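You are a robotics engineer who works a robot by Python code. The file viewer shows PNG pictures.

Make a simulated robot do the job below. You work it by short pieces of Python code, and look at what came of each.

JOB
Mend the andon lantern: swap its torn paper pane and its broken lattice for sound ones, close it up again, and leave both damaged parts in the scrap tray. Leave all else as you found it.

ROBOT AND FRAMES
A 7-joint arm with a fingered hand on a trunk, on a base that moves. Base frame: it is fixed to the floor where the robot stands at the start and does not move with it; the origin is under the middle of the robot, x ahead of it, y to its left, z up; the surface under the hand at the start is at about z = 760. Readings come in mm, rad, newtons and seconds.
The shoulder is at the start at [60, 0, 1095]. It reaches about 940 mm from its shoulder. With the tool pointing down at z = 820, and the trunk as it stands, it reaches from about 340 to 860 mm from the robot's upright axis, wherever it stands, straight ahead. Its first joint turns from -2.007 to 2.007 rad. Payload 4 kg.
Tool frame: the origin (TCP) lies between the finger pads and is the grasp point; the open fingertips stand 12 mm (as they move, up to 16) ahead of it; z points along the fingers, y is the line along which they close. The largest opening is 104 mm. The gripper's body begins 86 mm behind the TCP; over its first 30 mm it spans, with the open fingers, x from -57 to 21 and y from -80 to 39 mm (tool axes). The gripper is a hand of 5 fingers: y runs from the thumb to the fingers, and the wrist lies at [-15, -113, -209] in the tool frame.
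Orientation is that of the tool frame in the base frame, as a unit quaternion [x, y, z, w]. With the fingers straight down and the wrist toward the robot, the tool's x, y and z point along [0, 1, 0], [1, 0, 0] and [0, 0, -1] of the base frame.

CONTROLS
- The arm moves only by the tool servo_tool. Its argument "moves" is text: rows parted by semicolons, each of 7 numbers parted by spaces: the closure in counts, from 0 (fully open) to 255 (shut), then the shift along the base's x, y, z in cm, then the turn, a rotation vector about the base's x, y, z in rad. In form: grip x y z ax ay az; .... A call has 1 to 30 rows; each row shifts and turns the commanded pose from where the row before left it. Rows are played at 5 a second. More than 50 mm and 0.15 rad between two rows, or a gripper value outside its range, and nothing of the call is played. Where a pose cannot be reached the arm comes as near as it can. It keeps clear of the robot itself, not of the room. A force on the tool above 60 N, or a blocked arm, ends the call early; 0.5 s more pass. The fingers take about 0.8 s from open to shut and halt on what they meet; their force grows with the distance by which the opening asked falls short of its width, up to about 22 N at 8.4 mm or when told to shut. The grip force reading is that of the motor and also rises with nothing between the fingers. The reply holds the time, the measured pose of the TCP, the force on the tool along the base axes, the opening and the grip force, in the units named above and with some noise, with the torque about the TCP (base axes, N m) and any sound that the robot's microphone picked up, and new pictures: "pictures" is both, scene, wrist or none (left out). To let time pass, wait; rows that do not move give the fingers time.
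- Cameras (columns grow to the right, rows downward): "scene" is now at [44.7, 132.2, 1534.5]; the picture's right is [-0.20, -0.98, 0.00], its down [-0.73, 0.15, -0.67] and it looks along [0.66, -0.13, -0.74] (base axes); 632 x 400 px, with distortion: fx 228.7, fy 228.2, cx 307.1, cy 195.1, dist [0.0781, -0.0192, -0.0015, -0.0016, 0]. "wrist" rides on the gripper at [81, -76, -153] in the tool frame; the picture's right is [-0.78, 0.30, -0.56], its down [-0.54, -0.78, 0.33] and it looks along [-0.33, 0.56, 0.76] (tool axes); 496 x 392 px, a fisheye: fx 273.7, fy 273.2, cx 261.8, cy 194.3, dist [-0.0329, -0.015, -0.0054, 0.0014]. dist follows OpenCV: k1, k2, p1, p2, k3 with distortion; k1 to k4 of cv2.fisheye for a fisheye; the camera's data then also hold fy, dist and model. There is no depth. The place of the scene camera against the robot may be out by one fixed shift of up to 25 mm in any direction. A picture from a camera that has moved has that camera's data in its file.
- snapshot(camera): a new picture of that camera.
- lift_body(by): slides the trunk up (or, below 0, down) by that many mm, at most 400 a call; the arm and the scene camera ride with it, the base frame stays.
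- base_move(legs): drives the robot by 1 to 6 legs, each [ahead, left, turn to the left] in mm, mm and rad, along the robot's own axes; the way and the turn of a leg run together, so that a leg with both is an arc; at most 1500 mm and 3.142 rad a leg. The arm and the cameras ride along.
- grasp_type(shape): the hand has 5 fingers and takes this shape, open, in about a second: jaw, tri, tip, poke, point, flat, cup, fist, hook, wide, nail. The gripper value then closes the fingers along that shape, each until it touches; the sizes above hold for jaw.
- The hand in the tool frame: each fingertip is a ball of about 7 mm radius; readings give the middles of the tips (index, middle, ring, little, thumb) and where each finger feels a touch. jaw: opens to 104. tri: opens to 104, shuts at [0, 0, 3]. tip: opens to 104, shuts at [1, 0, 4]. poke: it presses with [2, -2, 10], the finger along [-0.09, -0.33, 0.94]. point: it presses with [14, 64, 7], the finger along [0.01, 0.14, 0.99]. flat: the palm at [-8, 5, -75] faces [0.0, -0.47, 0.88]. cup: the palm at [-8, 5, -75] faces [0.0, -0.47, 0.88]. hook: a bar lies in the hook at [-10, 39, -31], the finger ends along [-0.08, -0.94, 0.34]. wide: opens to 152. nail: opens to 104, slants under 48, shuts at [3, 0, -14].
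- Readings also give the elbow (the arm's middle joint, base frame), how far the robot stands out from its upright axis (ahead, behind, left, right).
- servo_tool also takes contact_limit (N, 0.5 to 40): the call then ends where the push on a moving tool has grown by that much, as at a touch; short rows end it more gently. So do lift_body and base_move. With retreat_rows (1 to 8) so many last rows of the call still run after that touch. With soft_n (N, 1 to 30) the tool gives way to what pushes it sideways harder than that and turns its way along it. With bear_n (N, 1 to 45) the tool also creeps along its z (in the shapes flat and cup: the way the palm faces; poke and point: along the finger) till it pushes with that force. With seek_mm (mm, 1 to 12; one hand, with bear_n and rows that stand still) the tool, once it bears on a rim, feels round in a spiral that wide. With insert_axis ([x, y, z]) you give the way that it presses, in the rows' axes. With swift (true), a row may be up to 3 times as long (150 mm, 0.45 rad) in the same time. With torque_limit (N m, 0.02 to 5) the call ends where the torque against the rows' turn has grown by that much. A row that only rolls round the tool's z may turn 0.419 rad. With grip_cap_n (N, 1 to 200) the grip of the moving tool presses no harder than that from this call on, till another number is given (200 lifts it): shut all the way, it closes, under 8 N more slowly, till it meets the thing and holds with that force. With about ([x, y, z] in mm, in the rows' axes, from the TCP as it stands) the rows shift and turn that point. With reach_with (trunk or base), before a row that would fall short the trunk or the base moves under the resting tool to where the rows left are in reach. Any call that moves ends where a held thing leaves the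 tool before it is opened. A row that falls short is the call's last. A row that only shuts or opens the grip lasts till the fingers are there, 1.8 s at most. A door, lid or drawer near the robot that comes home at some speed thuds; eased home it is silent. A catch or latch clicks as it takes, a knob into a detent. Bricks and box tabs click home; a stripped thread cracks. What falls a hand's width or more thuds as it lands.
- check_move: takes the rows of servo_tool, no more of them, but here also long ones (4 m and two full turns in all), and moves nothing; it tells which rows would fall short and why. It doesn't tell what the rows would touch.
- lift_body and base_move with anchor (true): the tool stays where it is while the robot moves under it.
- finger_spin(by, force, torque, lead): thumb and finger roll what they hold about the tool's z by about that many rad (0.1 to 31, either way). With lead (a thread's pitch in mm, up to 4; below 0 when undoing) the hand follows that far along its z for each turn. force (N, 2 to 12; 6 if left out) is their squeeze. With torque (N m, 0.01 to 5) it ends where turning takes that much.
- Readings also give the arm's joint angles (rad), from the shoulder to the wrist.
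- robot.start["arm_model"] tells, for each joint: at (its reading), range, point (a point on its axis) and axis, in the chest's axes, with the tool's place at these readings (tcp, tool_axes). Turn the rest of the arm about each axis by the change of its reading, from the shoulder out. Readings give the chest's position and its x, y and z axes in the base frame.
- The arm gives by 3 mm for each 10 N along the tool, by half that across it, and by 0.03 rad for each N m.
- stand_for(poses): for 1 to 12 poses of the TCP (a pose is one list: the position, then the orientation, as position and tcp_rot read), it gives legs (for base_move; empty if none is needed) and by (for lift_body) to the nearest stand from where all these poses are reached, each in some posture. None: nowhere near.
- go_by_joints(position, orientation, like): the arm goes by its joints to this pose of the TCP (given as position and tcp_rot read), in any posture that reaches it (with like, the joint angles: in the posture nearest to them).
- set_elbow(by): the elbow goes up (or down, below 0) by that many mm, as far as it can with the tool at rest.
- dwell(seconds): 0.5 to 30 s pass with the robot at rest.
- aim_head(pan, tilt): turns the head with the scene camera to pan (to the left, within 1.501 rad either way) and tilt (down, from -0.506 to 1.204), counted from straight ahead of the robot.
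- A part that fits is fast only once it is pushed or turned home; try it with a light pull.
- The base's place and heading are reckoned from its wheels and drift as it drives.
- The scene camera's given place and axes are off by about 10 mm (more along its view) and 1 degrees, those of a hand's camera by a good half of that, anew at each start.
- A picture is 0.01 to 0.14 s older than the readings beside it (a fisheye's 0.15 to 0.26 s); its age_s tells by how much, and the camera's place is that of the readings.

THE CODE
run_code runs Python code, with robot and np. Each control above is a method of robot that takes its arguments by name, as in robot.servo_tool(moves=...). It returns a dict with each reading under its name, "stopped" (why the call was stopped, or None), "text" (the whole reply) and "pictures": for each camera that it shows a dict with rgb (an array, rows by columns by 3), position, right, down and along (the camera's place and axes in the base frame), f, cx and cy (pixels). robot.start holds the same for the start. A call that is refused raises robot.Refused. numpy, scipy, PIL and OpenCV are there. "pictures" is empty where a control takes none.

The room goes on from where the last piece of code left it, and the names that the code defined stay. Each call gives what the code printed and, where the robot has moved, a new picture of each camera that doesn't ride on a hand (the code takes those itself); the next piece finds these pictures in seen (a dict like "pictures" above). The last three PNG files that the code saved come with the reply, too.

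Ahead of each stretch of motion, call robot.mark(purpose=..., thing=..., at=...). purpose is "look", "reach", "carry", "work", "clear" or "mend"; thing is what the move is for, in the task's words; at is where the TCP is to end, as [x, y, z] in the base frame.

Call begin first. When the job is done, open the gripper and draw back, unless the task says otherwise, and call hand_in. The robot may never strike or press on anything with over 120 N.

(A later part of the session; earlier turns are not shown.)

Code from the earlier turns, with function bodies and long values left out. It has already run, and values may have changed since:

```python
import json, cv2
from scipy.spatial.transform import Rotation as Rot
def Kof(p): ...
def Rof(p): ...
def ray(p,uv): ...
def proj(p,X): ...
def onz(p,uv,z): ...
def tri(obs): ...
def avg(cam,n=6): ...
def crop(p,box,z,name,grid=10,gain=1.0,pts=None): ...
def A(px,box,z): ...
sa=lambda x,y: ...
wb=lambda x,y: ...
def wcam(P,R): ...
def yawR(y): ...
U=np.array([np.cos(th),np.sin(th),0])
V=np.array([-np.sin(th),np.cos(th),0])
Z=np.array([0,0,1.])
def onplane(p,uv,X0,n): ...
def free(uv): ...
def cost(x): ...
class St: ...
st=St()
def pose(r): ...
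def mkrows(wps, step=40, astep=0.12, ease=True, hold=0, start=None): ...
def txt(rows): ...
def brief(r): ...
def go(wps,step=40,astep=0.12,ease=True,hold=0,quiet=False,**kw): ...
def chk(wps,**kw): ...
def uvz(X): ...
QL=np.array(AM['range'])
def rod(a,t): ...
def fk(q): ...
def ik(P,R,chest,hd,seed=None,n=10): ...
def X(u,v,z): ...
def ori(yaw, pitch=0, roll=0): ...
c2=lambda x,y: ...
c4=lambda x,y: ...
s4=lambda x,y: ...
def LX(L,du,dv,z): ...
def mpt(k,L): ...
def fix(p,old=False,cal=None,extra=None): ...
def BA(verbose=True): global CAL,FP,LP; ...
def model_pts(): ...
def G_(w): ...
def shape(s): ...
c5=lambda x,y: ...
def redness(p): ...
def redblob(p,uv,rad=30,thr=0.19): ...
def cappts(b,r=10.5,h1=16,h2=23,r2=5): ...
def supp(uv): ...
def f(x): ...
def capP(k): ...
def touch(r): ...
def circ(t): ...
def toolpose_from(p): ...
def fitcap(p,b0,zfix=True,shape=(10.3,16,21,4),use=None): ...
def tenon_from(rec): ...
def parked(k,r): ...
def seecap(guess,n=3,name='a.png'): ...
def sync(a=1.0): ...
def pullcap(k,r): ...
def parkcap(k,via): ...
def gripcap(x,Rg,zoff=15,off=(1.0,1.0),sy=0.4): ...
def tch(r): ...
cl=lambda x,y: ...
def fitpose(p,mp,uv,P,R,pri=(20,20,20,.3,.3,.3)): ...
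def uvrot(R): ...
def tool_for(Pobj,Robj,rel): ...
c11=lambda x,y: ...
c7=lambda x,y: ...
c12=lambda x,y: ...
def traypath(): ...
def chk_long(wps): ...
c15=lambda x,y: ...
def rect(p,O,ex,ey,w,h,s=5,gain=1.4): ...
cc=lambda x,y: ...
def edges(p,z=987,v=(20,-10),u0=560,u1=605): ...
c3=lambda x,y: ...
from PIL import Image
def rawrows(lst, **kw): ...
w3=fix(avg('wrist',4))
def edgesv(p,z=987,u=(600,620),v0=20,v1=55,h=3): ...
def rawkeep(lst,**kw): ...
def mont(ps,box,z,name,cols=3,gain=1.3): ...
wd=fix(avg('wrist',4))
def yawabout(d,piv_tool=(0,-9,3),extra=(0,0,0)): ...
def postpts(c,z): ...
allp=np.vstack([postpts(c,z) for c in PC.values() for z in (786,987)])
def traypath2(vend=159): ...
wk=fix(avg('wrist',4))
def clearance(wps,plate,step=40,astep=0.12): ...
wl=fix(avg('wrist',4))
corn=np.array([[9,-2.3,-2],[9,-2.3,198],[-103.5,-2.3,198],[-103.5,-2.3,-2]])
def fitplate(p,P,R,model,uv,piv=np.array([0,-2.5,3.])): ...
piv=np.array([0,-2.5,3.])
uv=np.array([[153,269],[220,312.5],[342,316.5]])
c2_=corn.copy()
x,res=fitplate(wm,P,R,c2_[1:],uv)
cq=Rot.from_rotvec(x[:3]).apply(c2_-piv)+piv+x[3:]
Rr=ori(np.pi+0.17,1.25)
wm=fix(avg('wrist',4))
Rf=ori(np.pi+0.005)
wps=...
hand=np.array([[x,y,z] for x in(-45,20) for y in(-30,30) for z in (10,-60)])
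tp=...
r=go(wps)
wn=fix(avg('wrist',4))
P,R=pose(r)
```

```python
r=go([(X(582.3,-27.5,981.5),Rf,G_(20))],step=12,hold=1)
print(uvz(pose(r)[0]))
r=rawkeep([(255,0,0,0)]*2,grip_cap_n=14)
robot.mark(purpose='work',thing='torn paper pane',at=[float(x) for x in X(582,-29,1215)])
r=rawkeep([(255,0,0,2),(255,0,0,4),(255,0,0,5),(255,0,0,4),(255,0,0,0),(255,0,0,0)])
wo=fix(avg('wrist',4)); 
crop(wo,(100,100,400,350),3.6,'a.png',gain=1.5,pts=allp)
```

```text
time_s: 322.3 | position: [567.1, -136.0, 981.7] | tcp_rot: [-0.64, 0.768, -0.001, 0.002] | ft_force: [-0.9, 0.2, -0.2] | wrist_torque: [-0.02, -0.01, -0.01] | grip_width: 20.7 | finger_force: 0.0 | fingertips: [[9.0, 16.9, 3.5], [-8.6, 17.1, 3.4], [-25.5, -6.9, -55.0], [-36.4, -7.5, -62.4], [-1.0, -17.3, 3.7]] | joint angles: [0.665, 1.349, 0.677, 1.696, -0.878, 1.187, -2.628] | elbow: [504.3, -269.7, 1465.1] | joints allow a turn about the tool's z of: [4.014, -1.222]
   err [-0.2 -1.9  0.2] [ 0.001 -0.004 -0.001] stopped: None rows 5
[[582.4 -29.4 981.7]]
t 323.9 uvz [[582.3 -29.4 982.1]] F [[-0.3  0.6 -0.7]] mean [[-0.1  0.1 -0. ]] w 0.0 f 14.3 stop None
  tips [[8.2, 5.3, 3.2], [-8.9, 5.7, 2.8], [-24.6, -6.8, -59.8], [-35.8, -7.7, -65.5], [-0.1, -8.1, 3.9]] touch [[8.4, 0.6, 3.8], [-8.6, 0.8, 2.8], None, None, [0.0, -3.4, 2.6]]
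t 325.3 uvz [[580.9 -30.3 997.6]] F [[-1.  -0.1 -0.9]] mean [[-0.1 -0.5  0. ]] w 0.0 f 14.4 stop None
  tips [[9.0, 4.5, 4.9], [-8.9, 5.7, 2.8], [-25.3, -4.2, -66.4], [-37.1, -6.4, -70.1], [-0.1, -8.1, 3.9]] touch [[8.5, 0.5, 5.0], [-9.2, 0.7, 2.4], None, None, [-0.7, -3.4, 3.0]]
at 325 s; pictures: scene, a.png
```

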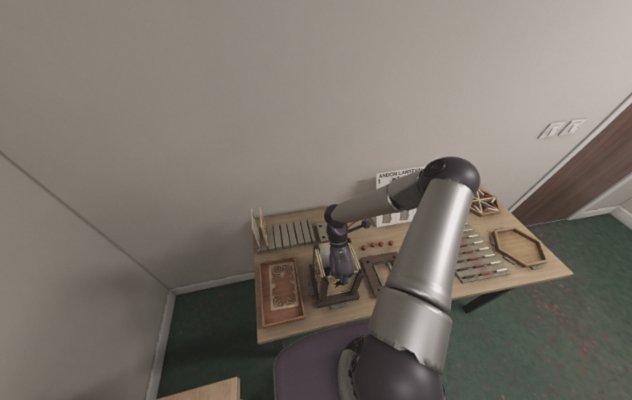

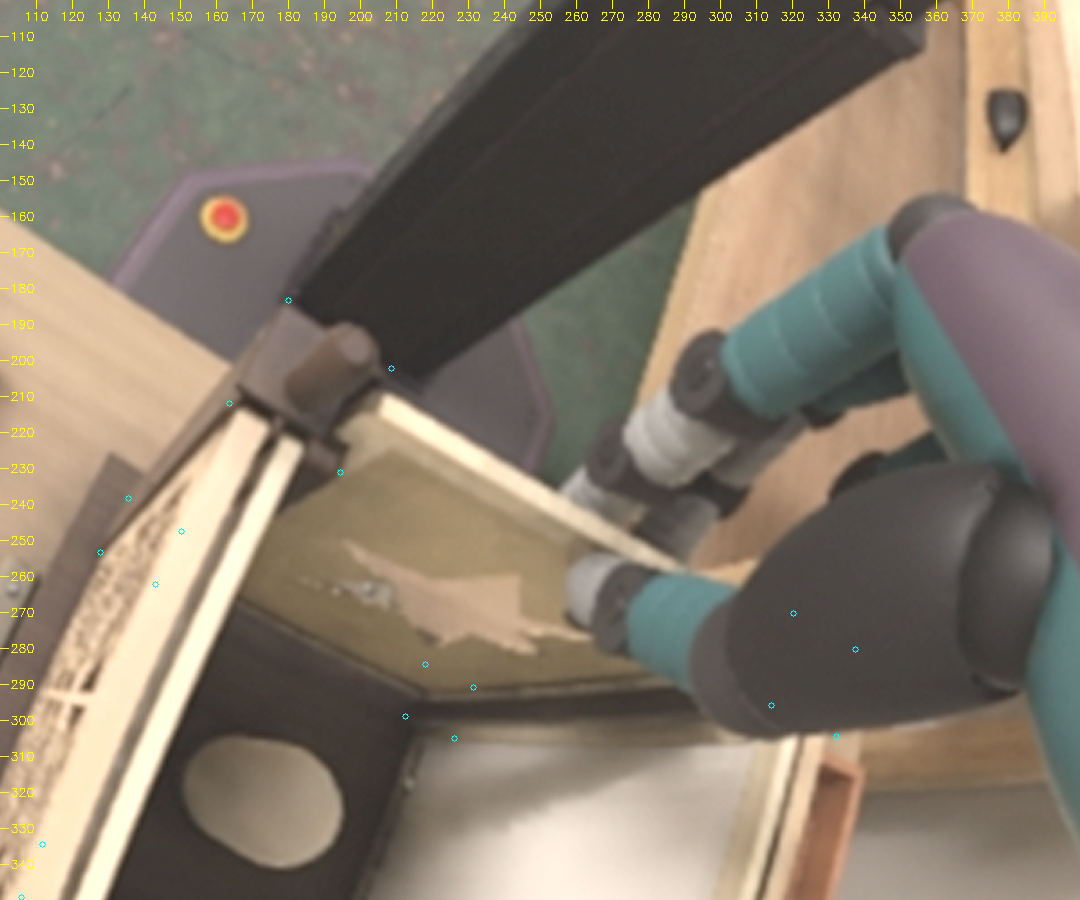

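```python
def ortho(p,z,u0,u1,v0,v1,s=20,gain=2.0):
    us=np.arange(u1,u0,-1/s); vs=np.arange(v1,v0,-1/s)
    UU,VV=np.meshgrid(us,vs,indexing='ij')
    uv=proj(p,(UU[...,None]*U+VV[...,None]*V+z*Z).reshape(-1,3)).reshape(*UU.shape,2).astype(np.float32)
    im=cv2.remap(p['rgb'],uv[...,0],uv[...,1],cv2.INTER_LANCZOS4)
    im=(255*np.clip(im/255.*gain,0,1)**0.85).astype(np.uint8)
    for u in range(int(np.ceil(u0/5))*5,int(u1),5):
        y=int((u1-u)*s); cv2.line(im,(0,y),(10,y),(255,255,0),1); cv2.putText(im,str(u),(12,y+4),0,0.4,(255,255,0),1)
    for v in range(int(np.ceil(v0/5))*5,int(v1),5):
        x=int((v1-v)*s); cv2.line(im,(x,0),(x,10),(255,255,0),1); cv2.putText(im,str(v),(x-10,22),0,0.4,(255,255,0),1)
    return im
wo=fix(avg('wrist',10))
Image.fromarray(np.hstack([ortho(wn,987,562,600,-112,-74,16,1.6),ortho(wo,987,562,600,-112,-74,16,1.6)])).save('a.png')
Image.fromarray(np.hstack([ortho(wl,987,562,600,15,53,16,1.6),ortho(wd,1001,562,600,15,53,16,2.0)])).save('b.png')
crop(wl,(85,55,175,150),10,'c.png',gain=1.6)
```

```text
at 325 s; pictures: a.png, b.png, c.png
```

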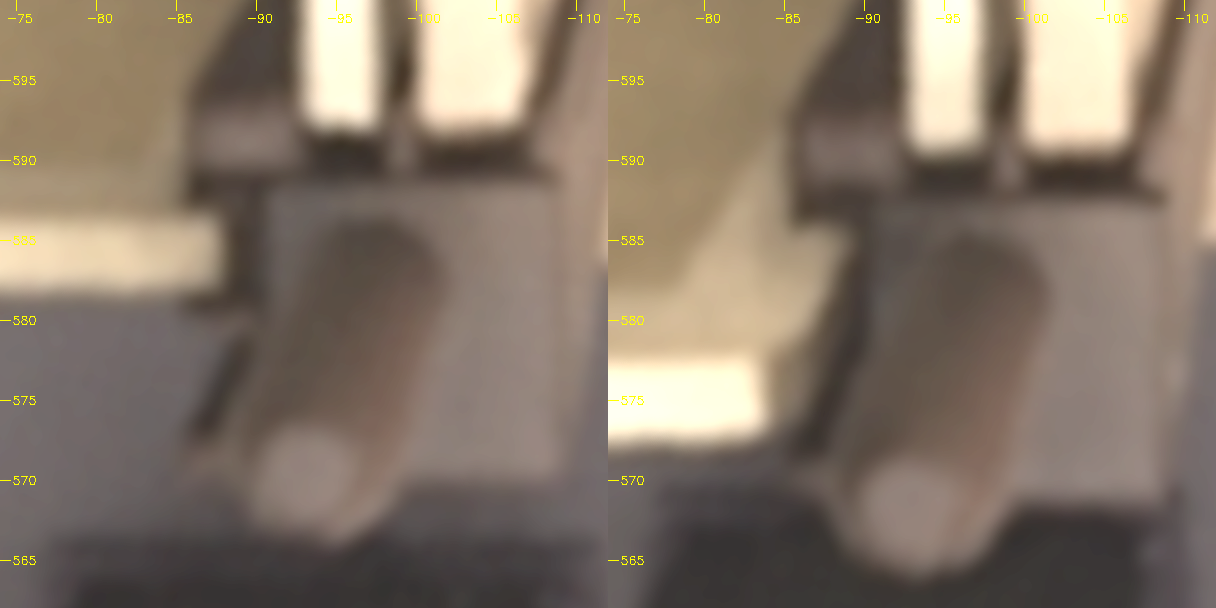

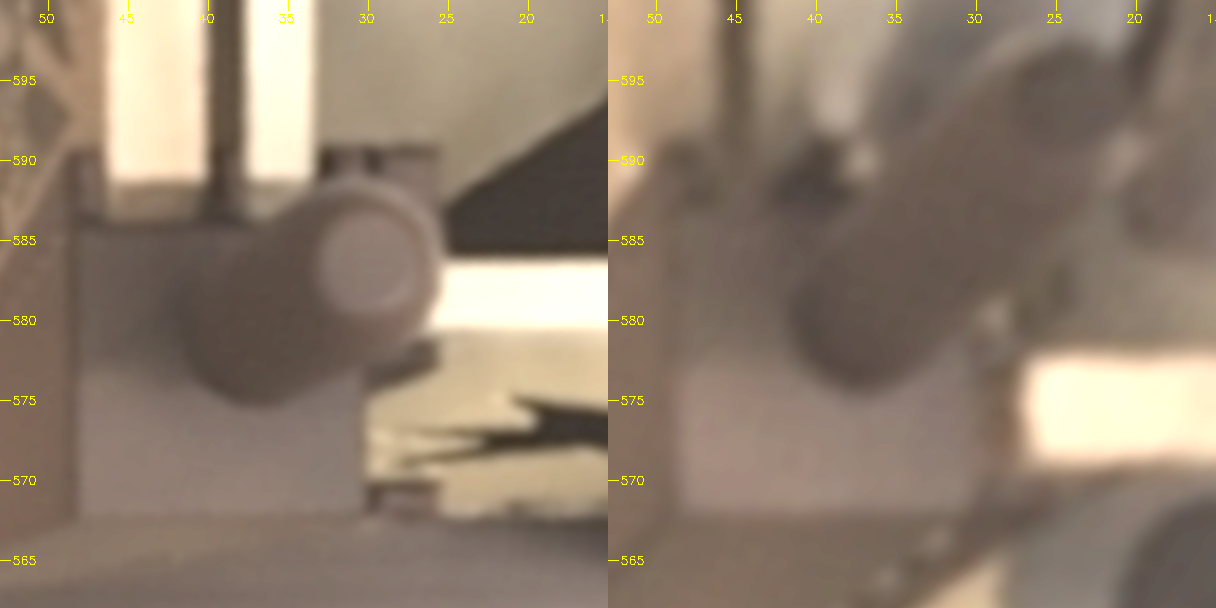

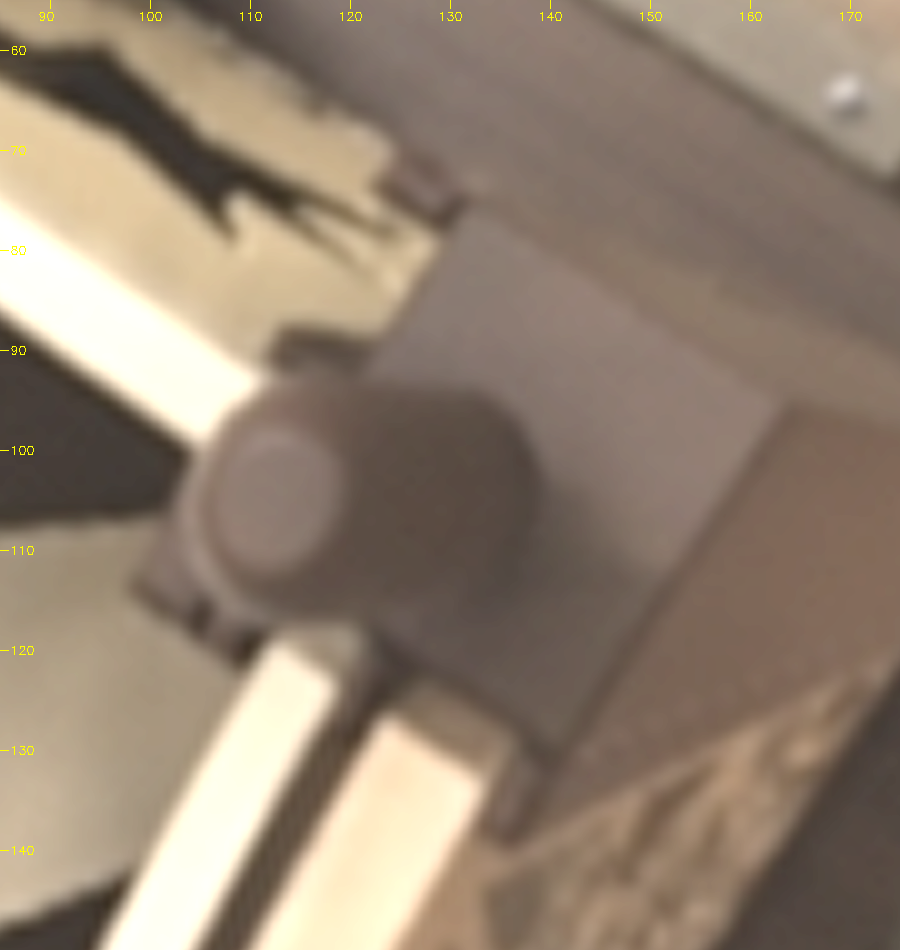

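```python
r=go([(X(582.2,-27.2,1176),Rf,255)],step=25,hold=2)
Pref,Rref=pose(r); print(uvz(Pref),uvrot(Rref))
wref=fix(avg('wrist',12))
crop(wref,(140,215,280,330),8,'a.png',gain=1.5,pts=allp)
Image.fromarray(np.hstack([ortho(wref,987,560,605,0,55,11,1.5),ortho(wref,987,560,605,-115,-60,11,1.5)])).save('b.png')
```

```text
time_s: 327.6 | position: [567.8, -133.3, 1176.1] | tcp_rot: [-0.64, 0.768, -0.001, 0.002] | ft_force: [-0.6, 0.0, -0.4] | mean force: [-0.34, -0.07, 0.8] | wrist_torque: [0.0, 0.01, -0.02] | grip_width: 0.0 | finger_force: 13.8 | fingertips: [[9.0, 4.5, 4.9], [-8.9, 5.7, 2.8], [-25.3, -4.2, -66.4], [-37.1, -6.4, -70.1], [-0.1, -8.1, 3.9]] | touch: [[8.0, 0.9, 4.9], [-9.4, 1.1, 2.5], -, -, [0.0, -3.9, 2.9]] | joint angles: [0.819, 0.908, 0.942, 1.857, -0.606, 1.464, -2.69] | elbow: [426.8, -246.7, 1602.4] | joints allow a turn about the tool's z of: [6.283, -0.873]
   err [0.5 0.5 0.1] [ 0.001 -0.004 -0.001] stopped: None rows 11
[[ 582.6  -26.6 1176.1]] [-2.223  2.214 -0.003]
at 328 s; pictures: scene, a.png, b.png
```

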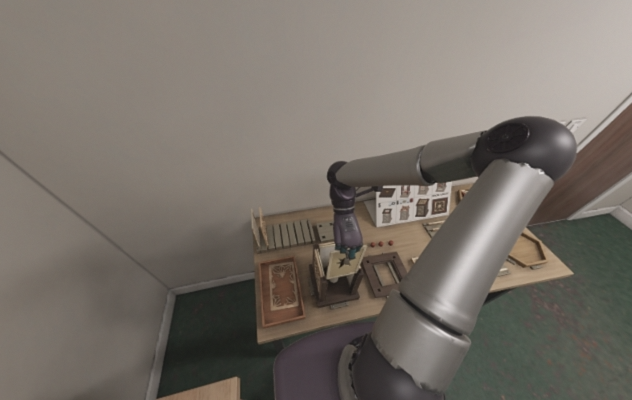

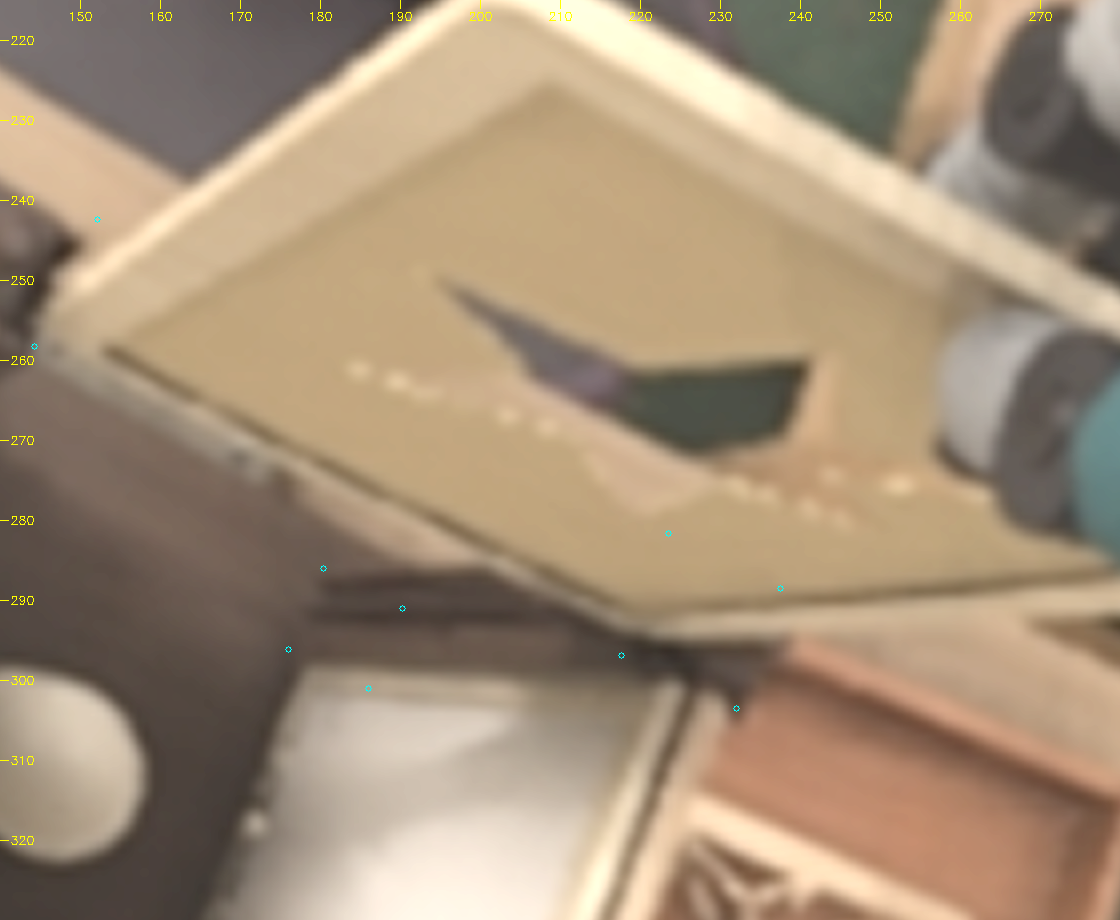

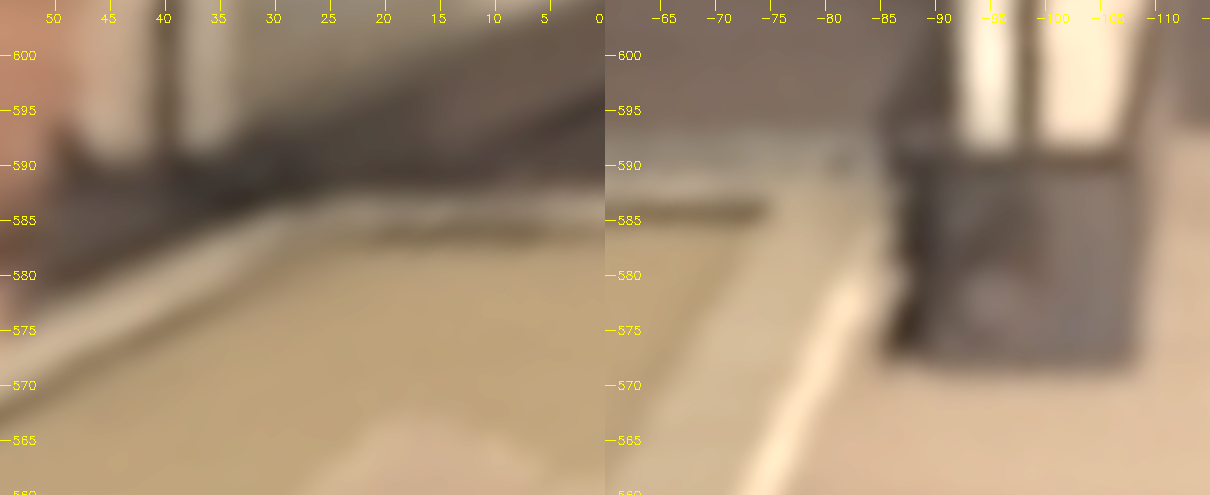

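```python
robot.mark(purpose='carry',thing='torn paper pane',at=[float(x) for x in X(575,206,833)])
tp=[(X(582.2,-27,1205),Rf,255),(X(583,-10,1226),Rf,255),(X(595,110,1224),Rf,255),(X(615,200,1170),ori(np.pi,0.1),255),(X(622,206,1070),ori(np.pi+0.02,0.4),255),(X(603,206,950),ori(np.pi+0.05,0.85),255),(X(586,206,880),ori(np.pi+0.05,1.12),255)]
pl=np.array([[x,-1.4,z] for x in np.linspace(56,-56,6) for z in np.linspace(-5,195,6)])
print([(o[0],o[1],o[3]) for o in clearance(tp,pl)])
chk_long(tp+[(X(575,206,833),ori(np.pi+0.05,1.24),255)])
```

```text
[([582.0, -27.0, 1196.0], 0, 1001), ([583.0, -8.0, 1226.0], 21, 1031), ([586.0, 28.0, 1226.0], 21, 1031), ([590.0, 69.0, 1225.0], 20, 1030), ([595.0, 109.0, 1224.0], 19, 1029), ([602.0, 149.0, 1214.0], 44, 1019), ([610.0, 187.0, 1191.0], 81, 996), ([616.0, 201.0, 1163.0], 95, 970), ([620.0, 204.0, 1125.0], 98, 936), ([622.0, 206.0, 1083.0], 100, 900), ([621.0, 206.0, 1048.0], 100, 874), ([617.0, 207.0, 1016.0], 100, 854), ([611.0, 206.0, 986.0], 100, 838), ([604.0, 206.0, 956.0], 100, 823), ([598.0, 206.0, 925.0], 100, 810), ([590.0, 206.0, 895.0], 100, 799), ([586.0, 206.0, 880.0], 100, 794)]
every row is in reach
fingertips at the last pose, as now bent (base frame): [[604.0, 87.0, 827.0], [605.0, 104.0, 826.0], [546.0, 132.0, 857.0], [544.0, 144.0, 860.0], [608.0, 95.0, 840.0]]
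at 328 s; pictures: scene
```

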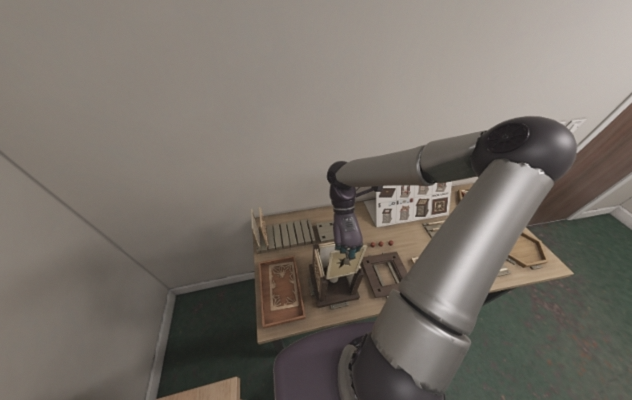

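```python
tp=[(X(582.2,-27,1218),Rf,255),(X(583,-12,1229),Rf,255)]+tp[2:]
print([(o[0],o[1],o[3]) for o in clearance(tp,pl,step=28)][:5])
r=go(tp,step=28)
wm=fix(avg('wrist',4)); P,R=pose(r)
cp=np.array([[56,-1.4,-5],[56,-1.4,195],[-56,-1.4,195],[-56,-1.4,-5]])
crop(wm,(60,100,400,385),3.4,'a.png',gain=1.4,grid=20,pts=P+R.apply(cp))
print(uvz(P+R.apply(cp)))
```

```text
[([582.0, -27.0, 1192.0], 0, 998), ([582.0, -27.0, 1218.0], 13, 1023), ([584.0, -4.0, 1229.0], 24, 1034), ([586.0, 23.0, 1228.0], 24, 1034), ([588.0, 52.0, 1228.0], 22, 1032)]
time_s: 332.8 | position: [613.4, 96.8, 878.3] | tcp_rot: [-0.557, 0.638, -0.417, 0.331] | ft_force: [0.4, -0.2, 0.2] | wrist_torque: [0.01, 0.0, 0.0] | grip_width: 0.0 | finger_force: 14.3 | fingertips: [[9.0, 4.5, 4.9], [-8.9, 5.7, 2.8], [-25.3, -4.2, -66.4], [-37.1, -6.4, -70.1], [-0.1, -8.1, 3.9]] | touch: [[8.0, -0.5, 3.4], [-8.6, 1.0, 2.8], -, -, [-0.1, -4.0, 2.4]] | joint angles: [-0.403, 1.587, 0.339, 1.913, -2.508, 0.956, -0.244] | elbow: [619.4, 57.5, 1378.6] | joints allow a turn about the tool's z of: [0.175, -1.396]
   err [-0.5  2.1 -1.7] [ 0.002 -0.003  0.001] stopped: None rows 22
[[582.5 152.1 884.1]
 [762.8 152.6 797.4]
 [760.2 264.5 792.7]
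 [579.9 264.  879.4]]
at 333 s; pictures: scene, a.png
```

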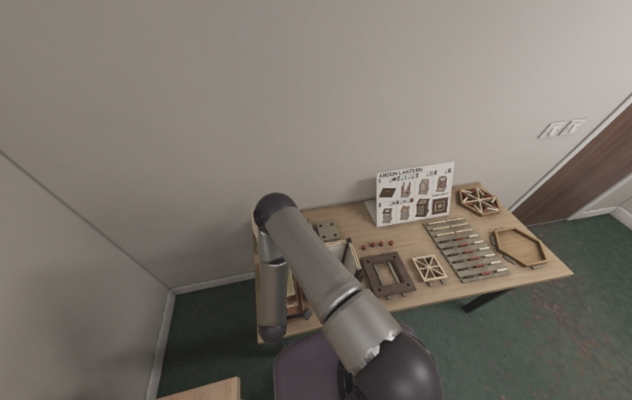

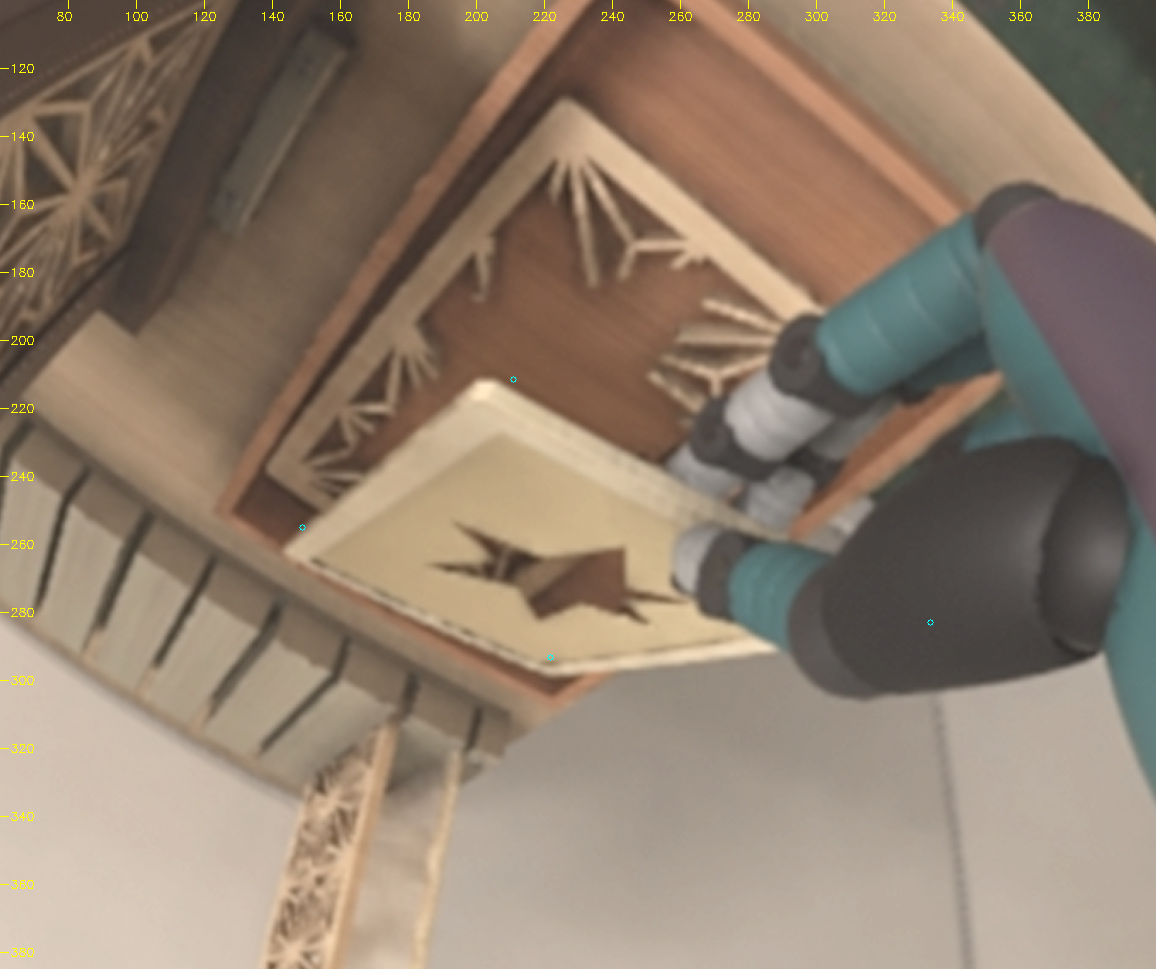

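```python
Rr=ori(np.pi+0.05,1.19)
r=go([(X(576,205,836),Rr,255)],step=12,hold=1,quiet=True)
print(r['ft_force'])
robot.mark(purpose='clear',thing='torn paper pane',at=[float(x) for x in X(545,204,875)])
r=go([(None,None,G_(24))],hold=1,quiet=True)
r=go([(X(555,205,841),Rr,G_(24)),(X(548,204,880),ori(np.pi+0.05,1.05),G_(24))],step=16,ease=False)
wm=fix(avg('wrist',4)); P,R=pose(r)
crop(wm,(40,80,400,392),3.2,'a.png',gain=1.4,grid=20)
```

```text
err [ 0.4  0.9 -0.6] [ 0.    -0.001  0.002] stopped: None rows 6
[-0.2, 0.4, 0.2]
   err [ 0.1  1.  -0.3] [ 0.003 -0.001  0.003] stopped: None rows 2
time_s: 337.3 | position: [574.6, 100.1, 880.6] | tcp_rot: [-0.57, 0.649, -0.396, 0.312] | ft_force: [0.3, -0.1, 0.6] | wrist_torque: [-0.02, 0.0, 0.0] | grip_width: 24.0 | finger_force: 0.0 | fingertips: [[9.7, 18.5, 3.6], [-8.7, 18.1, 4.5], [-25.4, -6.5, -54.9], [-36.6, -8.1, -62.0], [0.1, -20.3, 3.8]] | joint angles: [-0.415, 1.59, 0.363, 1.979, -2.489, 0.963, -0.227] | elbow: [617.8, 60.7, 1381.3] | joints allow a turn about the tool's z of: [0.349, -1.571]
   err [-1.6  0.4  0.6] [-0.004 -0.006  0.004] stopped: None rows 4
at 337 s; pictures: scene, a.png
```

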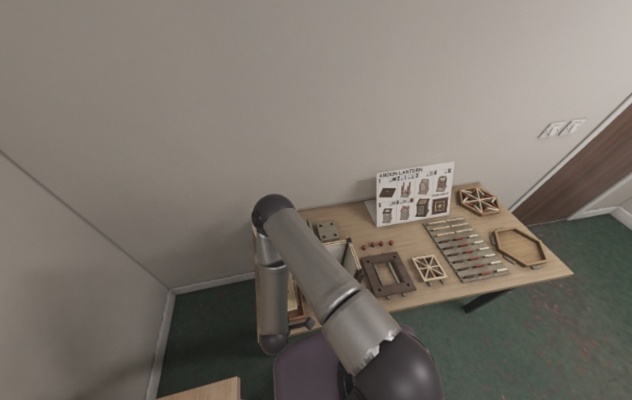

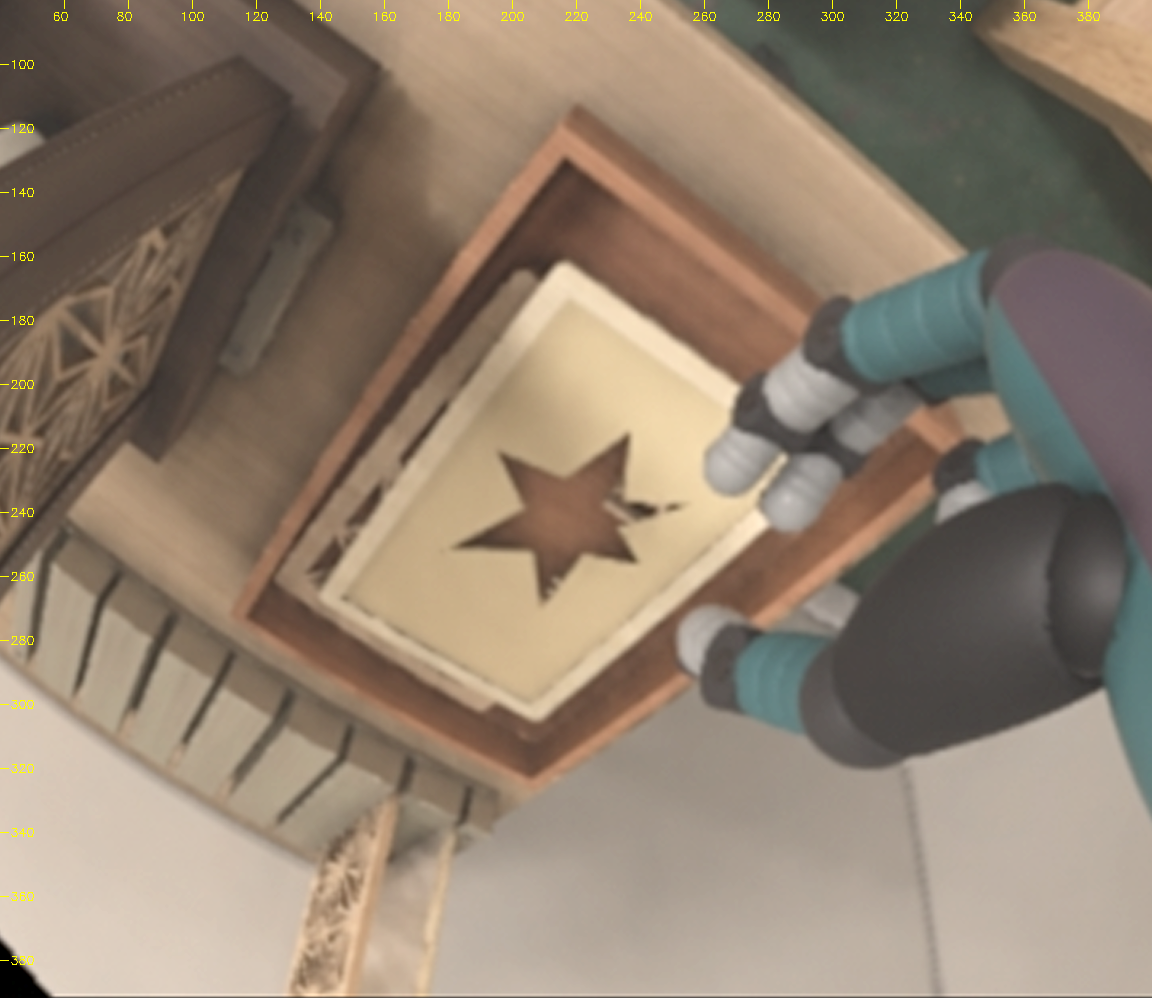

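```python
Rk=ori(np.pi/2)
wps=[(X(610,215,960),ori(np.pi-0.25,0.7),G_(20)),(X(770,255,1030),ori(2.25,0.25),G_(20)),(X(895,283,1020),ori(1.68,0.03),G_(20)),(X(928,289,990),Rk,G_(20))]
chk_long(wps+[(X(928,289,954),Rk,255),(X(928,289,1000),Rk,255),(X(830,200,1180),ori(2.1),255),(X(680,60,1235),ori(2.8),255),(X(582,-29,1225),Rf,255)])
print(st.last['chest position'])
# triangulate the spare panes' top corners from stored views
for nm,p in [('wl',wl),('wm',wm),('w3',w3),('wk',wk)]:
    print(nm,proj(p,np.array([X(u,v,960) for v in(289,252) for u in (872,984)])).round(0).tolist())
```

```text
would fall short: row 5 (row 5: joint 4 at its end (1 is at the shoulder); short by 36.0 mm and 0.0 rad; another posture of the arm reaches the last pose; with reach_with the robot looks for a place from which the rows are in reach)
fingertips at the last pose, as now bent (base frame): [[545.0, -141.0, 1221.0], [548.0, -124.0, 1221.0], [577.0, -113.0, 1281.0], [580.0, -103.0, 1288.0], [585.0, -140.0, 1223.0]]
[222.1, -1.9, 1386.7]
wl [[230.0, 425.0], [194.0, 441.0], [206.0, 422.0], [173.0, 437.0]]
wm [[169.0, 423.0], [146.0, 422.0], [147.0, 416.0], [127.0, 415.0]]
w3 [[143.0, -27.0], [182.0, -38.0], [160.0, -19.0], [197.0, -30.0]]
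wk [[133.0, 71.0], [163.0, 47.0], [146.0, 80.0], [175.0, 55.0]]
at 337 s; pictures: scene
```

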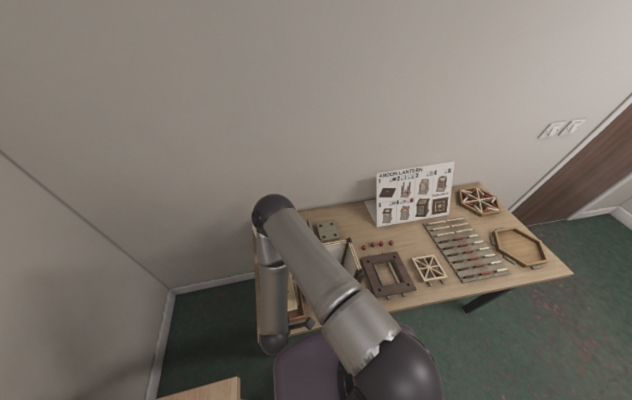

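```python
print(np.array(QL).round(2).tolist())
robot.mark(purpose='reach',thing='sound paper pane',at=[float(x) for x in X(928,289,955)])
wps=[(X(610,215,975),ori(np.pi-0.25,0.7),G_(20)),(X(770,255,1110),ori(2.25,0.25),G_(20)),(X(895,283,1145),ori(1.68,0.03),G_(20)),(X(927,289,1145),Rk,G_(20))]
chk_long(wps)
r=go(wps)
wp1=fix(avg('wrist',4))
r=robot.lift_body(by=-150); st.last=r; st.P=st.P-150*Z
print(uvz(pose(r)[0]),r['joint angles'],r['chest position'])
wp2=fix(avg('wrist',6))
rk=np.array([X(u,v,960) for v in(289,252) for u in (872,984)])
crop(wp2,(130,130,400,360),4,'a.png',gain=1.3,pts=rk)
crop(wp1,(110,170,330,360),4.5,'b.png',gain=1.3,pts=rk)
```

```text
[[-1.95, 1.95], [-0.31, 2.71], [-2.57, 2.57], [0.03, 2.65], [-2.86, 2.86], [-2.01, 2.01], [-3.0, 3.0]]
every row is in reach
fingertips at the last pose, as now bent (base frame): [[959.0, 133.0, 1141.0], [976.0, 130.0, 1141.0], [986.0, 101.0, 1201.0], [997.0, 98.0, 1208.0], [960.0, 93.0, 1143.0]]
time_s: 341.5 | position: [964.0, 114.2, 1144.2] | tcp_rot: [0.094, 0.996, -0.003, -0.003] | ft_force: [-0.3, -0.1, 0.6] | wrist_torque: [0.02, -0.01, 0.04] | grip_width: 20.9 | finger_force: 0.0 | fingertips: [[8.5, 16.8, 3.4], [-8.8, 17.6, 3.7], [-25.4, -6.5, -54.9], [-36.6, -8.1, -62.0], [0.6, -18.7, 2.9]] | joint angles: [-0.319, 1.384, -0.452, 0.513, -2.011, -1.297, 1.48] | elbow: [618.2, 30.6, 1452.5] | joints allow a turn about the tool's z of: [1.571, -0.175]
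   err [-0.3  0.6 -0.8] [-0.005  0.007 -0.003] stopped: None rows 18
[[926.9 287.8 996.5]] [-0.314, 1.389, -0.436, 0.506, -2.025, -1.292, 1.48] [222.5, -2.1, 1239.3]
at 344 s; pictures: scene, a.png, b.png
```

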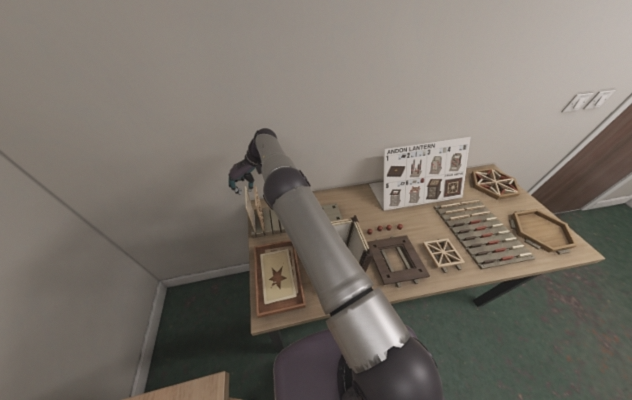

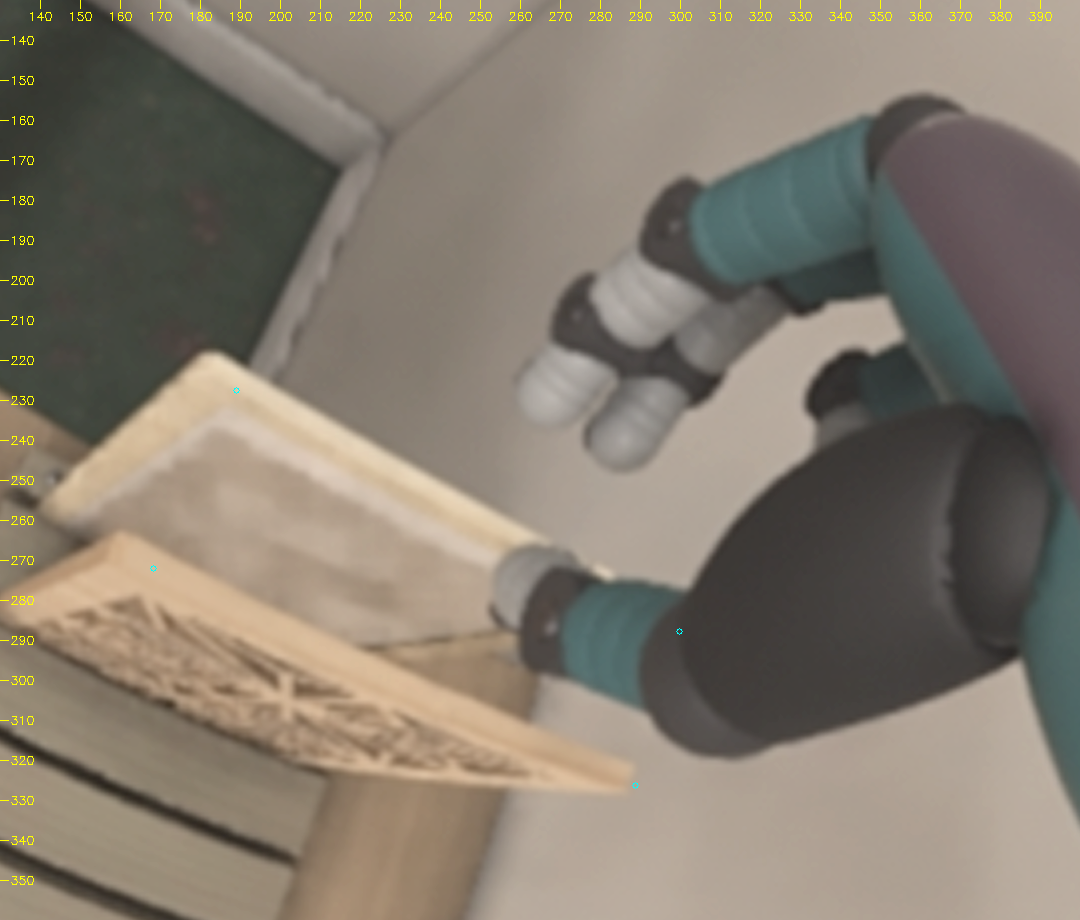

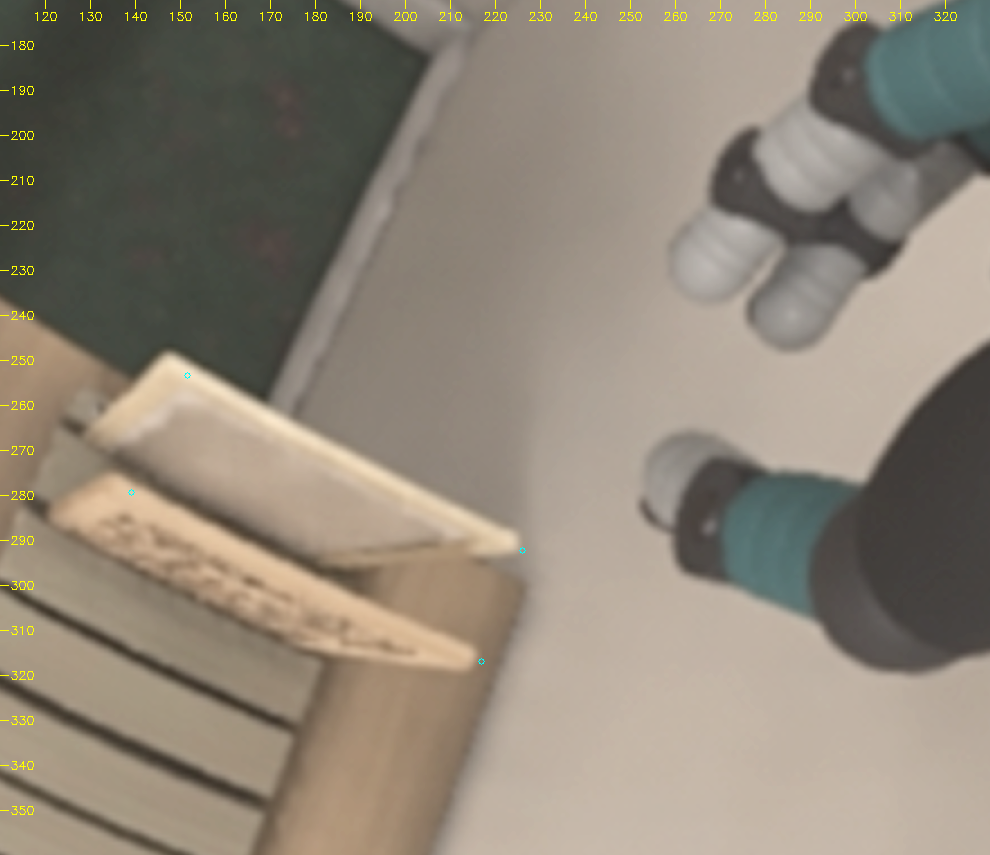

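```python
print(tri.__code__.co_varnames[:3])
for nm,a,b in [('pap nearL',(147.5,248.2),(182.5,217.5)),('lat nearL',(135,275.3),(160.5,263.3)),('lat farL',(215.5,314.5),(288.5,321.5)),('lat farR',(214,318.5),(286.5,328))]:
    t=tri([(wp1,a),(wp2,b)]); t=t[0] if isinstance(t,tuple) else t
    print(nm,uvz(t))
Image.fromarray(np.hstack([ortho(wp2,961,855,1000,235,310,6,1.3),ortho(wp1,961,855,1000,235,310,6,1.3)])).save('a.png')
for z in (958,961,964):
    print(z,edgesv(wp2,z=z,u=(880,900),v0=240,v1=305),'|',edgesv(wp1,z=z,u=(880,900),v0=240,v1=305))
```

```text
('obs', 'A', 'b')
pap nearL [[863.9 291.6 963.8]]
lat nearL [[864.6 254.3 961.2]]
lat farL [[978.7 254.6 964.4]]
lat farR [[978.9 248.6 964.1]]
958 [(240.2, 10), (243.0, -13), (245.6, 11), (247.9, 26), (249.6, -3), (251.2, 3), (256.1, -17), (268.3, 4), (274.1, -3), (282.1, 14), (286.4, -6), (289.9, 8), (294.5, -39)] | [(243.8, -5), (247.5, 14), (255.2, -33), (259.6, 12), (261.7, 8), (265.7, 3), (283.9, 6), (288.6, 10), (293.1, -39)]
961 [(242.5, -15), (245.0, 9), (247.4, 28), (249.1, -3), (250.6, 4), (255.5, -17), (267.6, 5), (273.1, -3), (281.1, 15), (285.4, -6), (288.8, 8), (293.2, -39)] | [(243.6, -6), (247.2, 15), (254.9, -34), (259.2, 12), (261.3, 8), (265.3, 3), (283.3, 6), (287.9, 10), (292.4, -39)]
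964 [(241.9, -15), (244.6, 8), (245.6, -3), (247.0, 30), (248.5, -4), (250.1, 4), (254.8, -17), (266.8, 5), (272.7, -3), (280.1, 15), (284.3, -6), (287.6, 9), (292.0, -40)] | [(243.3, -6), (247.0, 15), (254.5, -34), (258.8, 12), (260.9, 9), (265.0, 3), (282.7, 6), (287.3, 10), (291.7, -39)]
at 344 s; pictures: a.png
```

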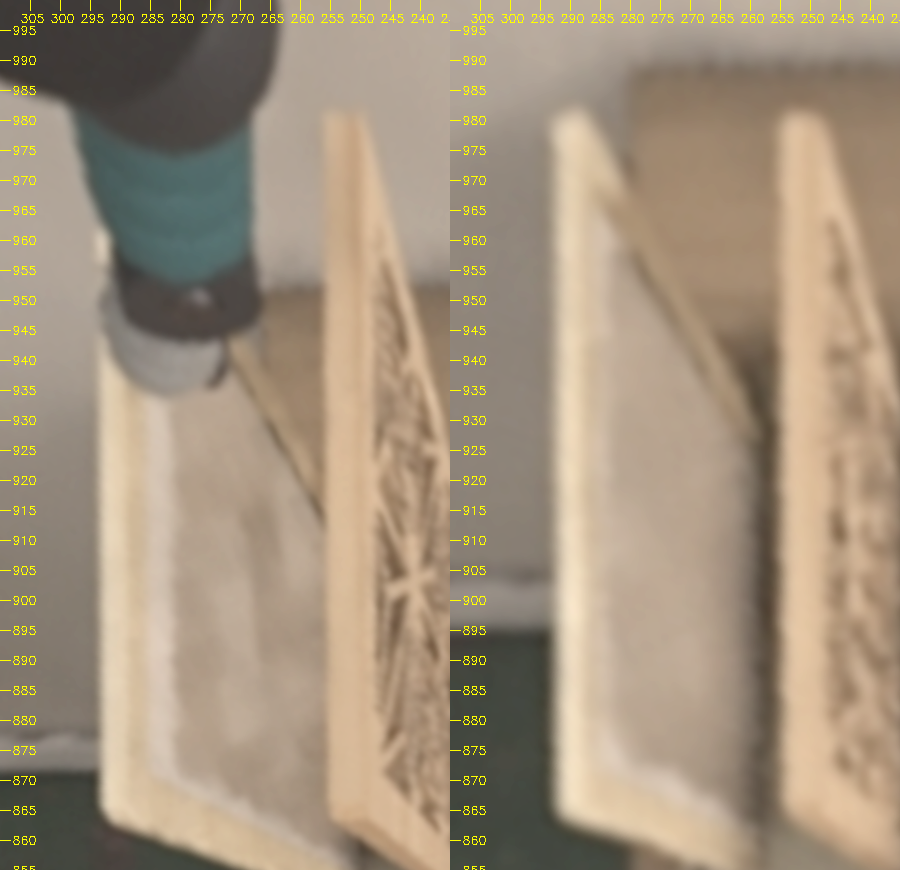

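```python
r=go([(X(922,291.8,980),Rk,G_(16)),(X(921.4,291.8,962.5),Rk,G_(14))],step=10,hold=2)
print(uvz(pose(r)[0]),uvrot(pose(r)[1]))
wp3=fix(avg('wrist',6))
for z in (962,965,968): print(z,edgesv(wp3,z=z,u=(880,900),v0=280,v1=305))
crop(wp3,(170,170,340,320),6,'a.png',gain=1.3)
```

```text
time_s: 346.5 | position: [957.4, 116.3, 964.3] | tcp_rot: [0.093, 0.996, -0.002, -0.001] | ft_force: [-0.5, 0.2, -0.3] | mean force: [0.06, 0.06, -0.02] | wrist_torque: [0.05, -0.02, 0.04] | grip_width: 14.3 | finger_force: 0.0 | fingertips: [[9.8, 13.7, 3.6], [-8.9, 13.9, 3.5], [-25.4, -6.5, -54.9], [-36.6, -8.1, -62.0], [0.6, -15.5, 2.9]] | joint angles: [-0.326, 1.417, -0.431, 0.546, -2.007, -1.243, 1.433] | elbow: [622.1, 36.2, 1294.5] | joints allow a turn about the tool's z of: [1.571, -0.175]
   err [-2.  -1.   1.8] [-0.004  0.002 -0.001] stopped: None rows 7
[[919.7 290.4 964.3]] [-2.00e-03 -3.14e+00  7.00e-03]
962 [(285.3, -7), (289.7, 12), (294.0, -40)]
965 [(283.9, -7), (288.2, 12), (292.5, -40)]
968 [(282.6, -7), (286.8, 12), (291.0, -40)]
at 347 s; pictures: scene, a.png
```

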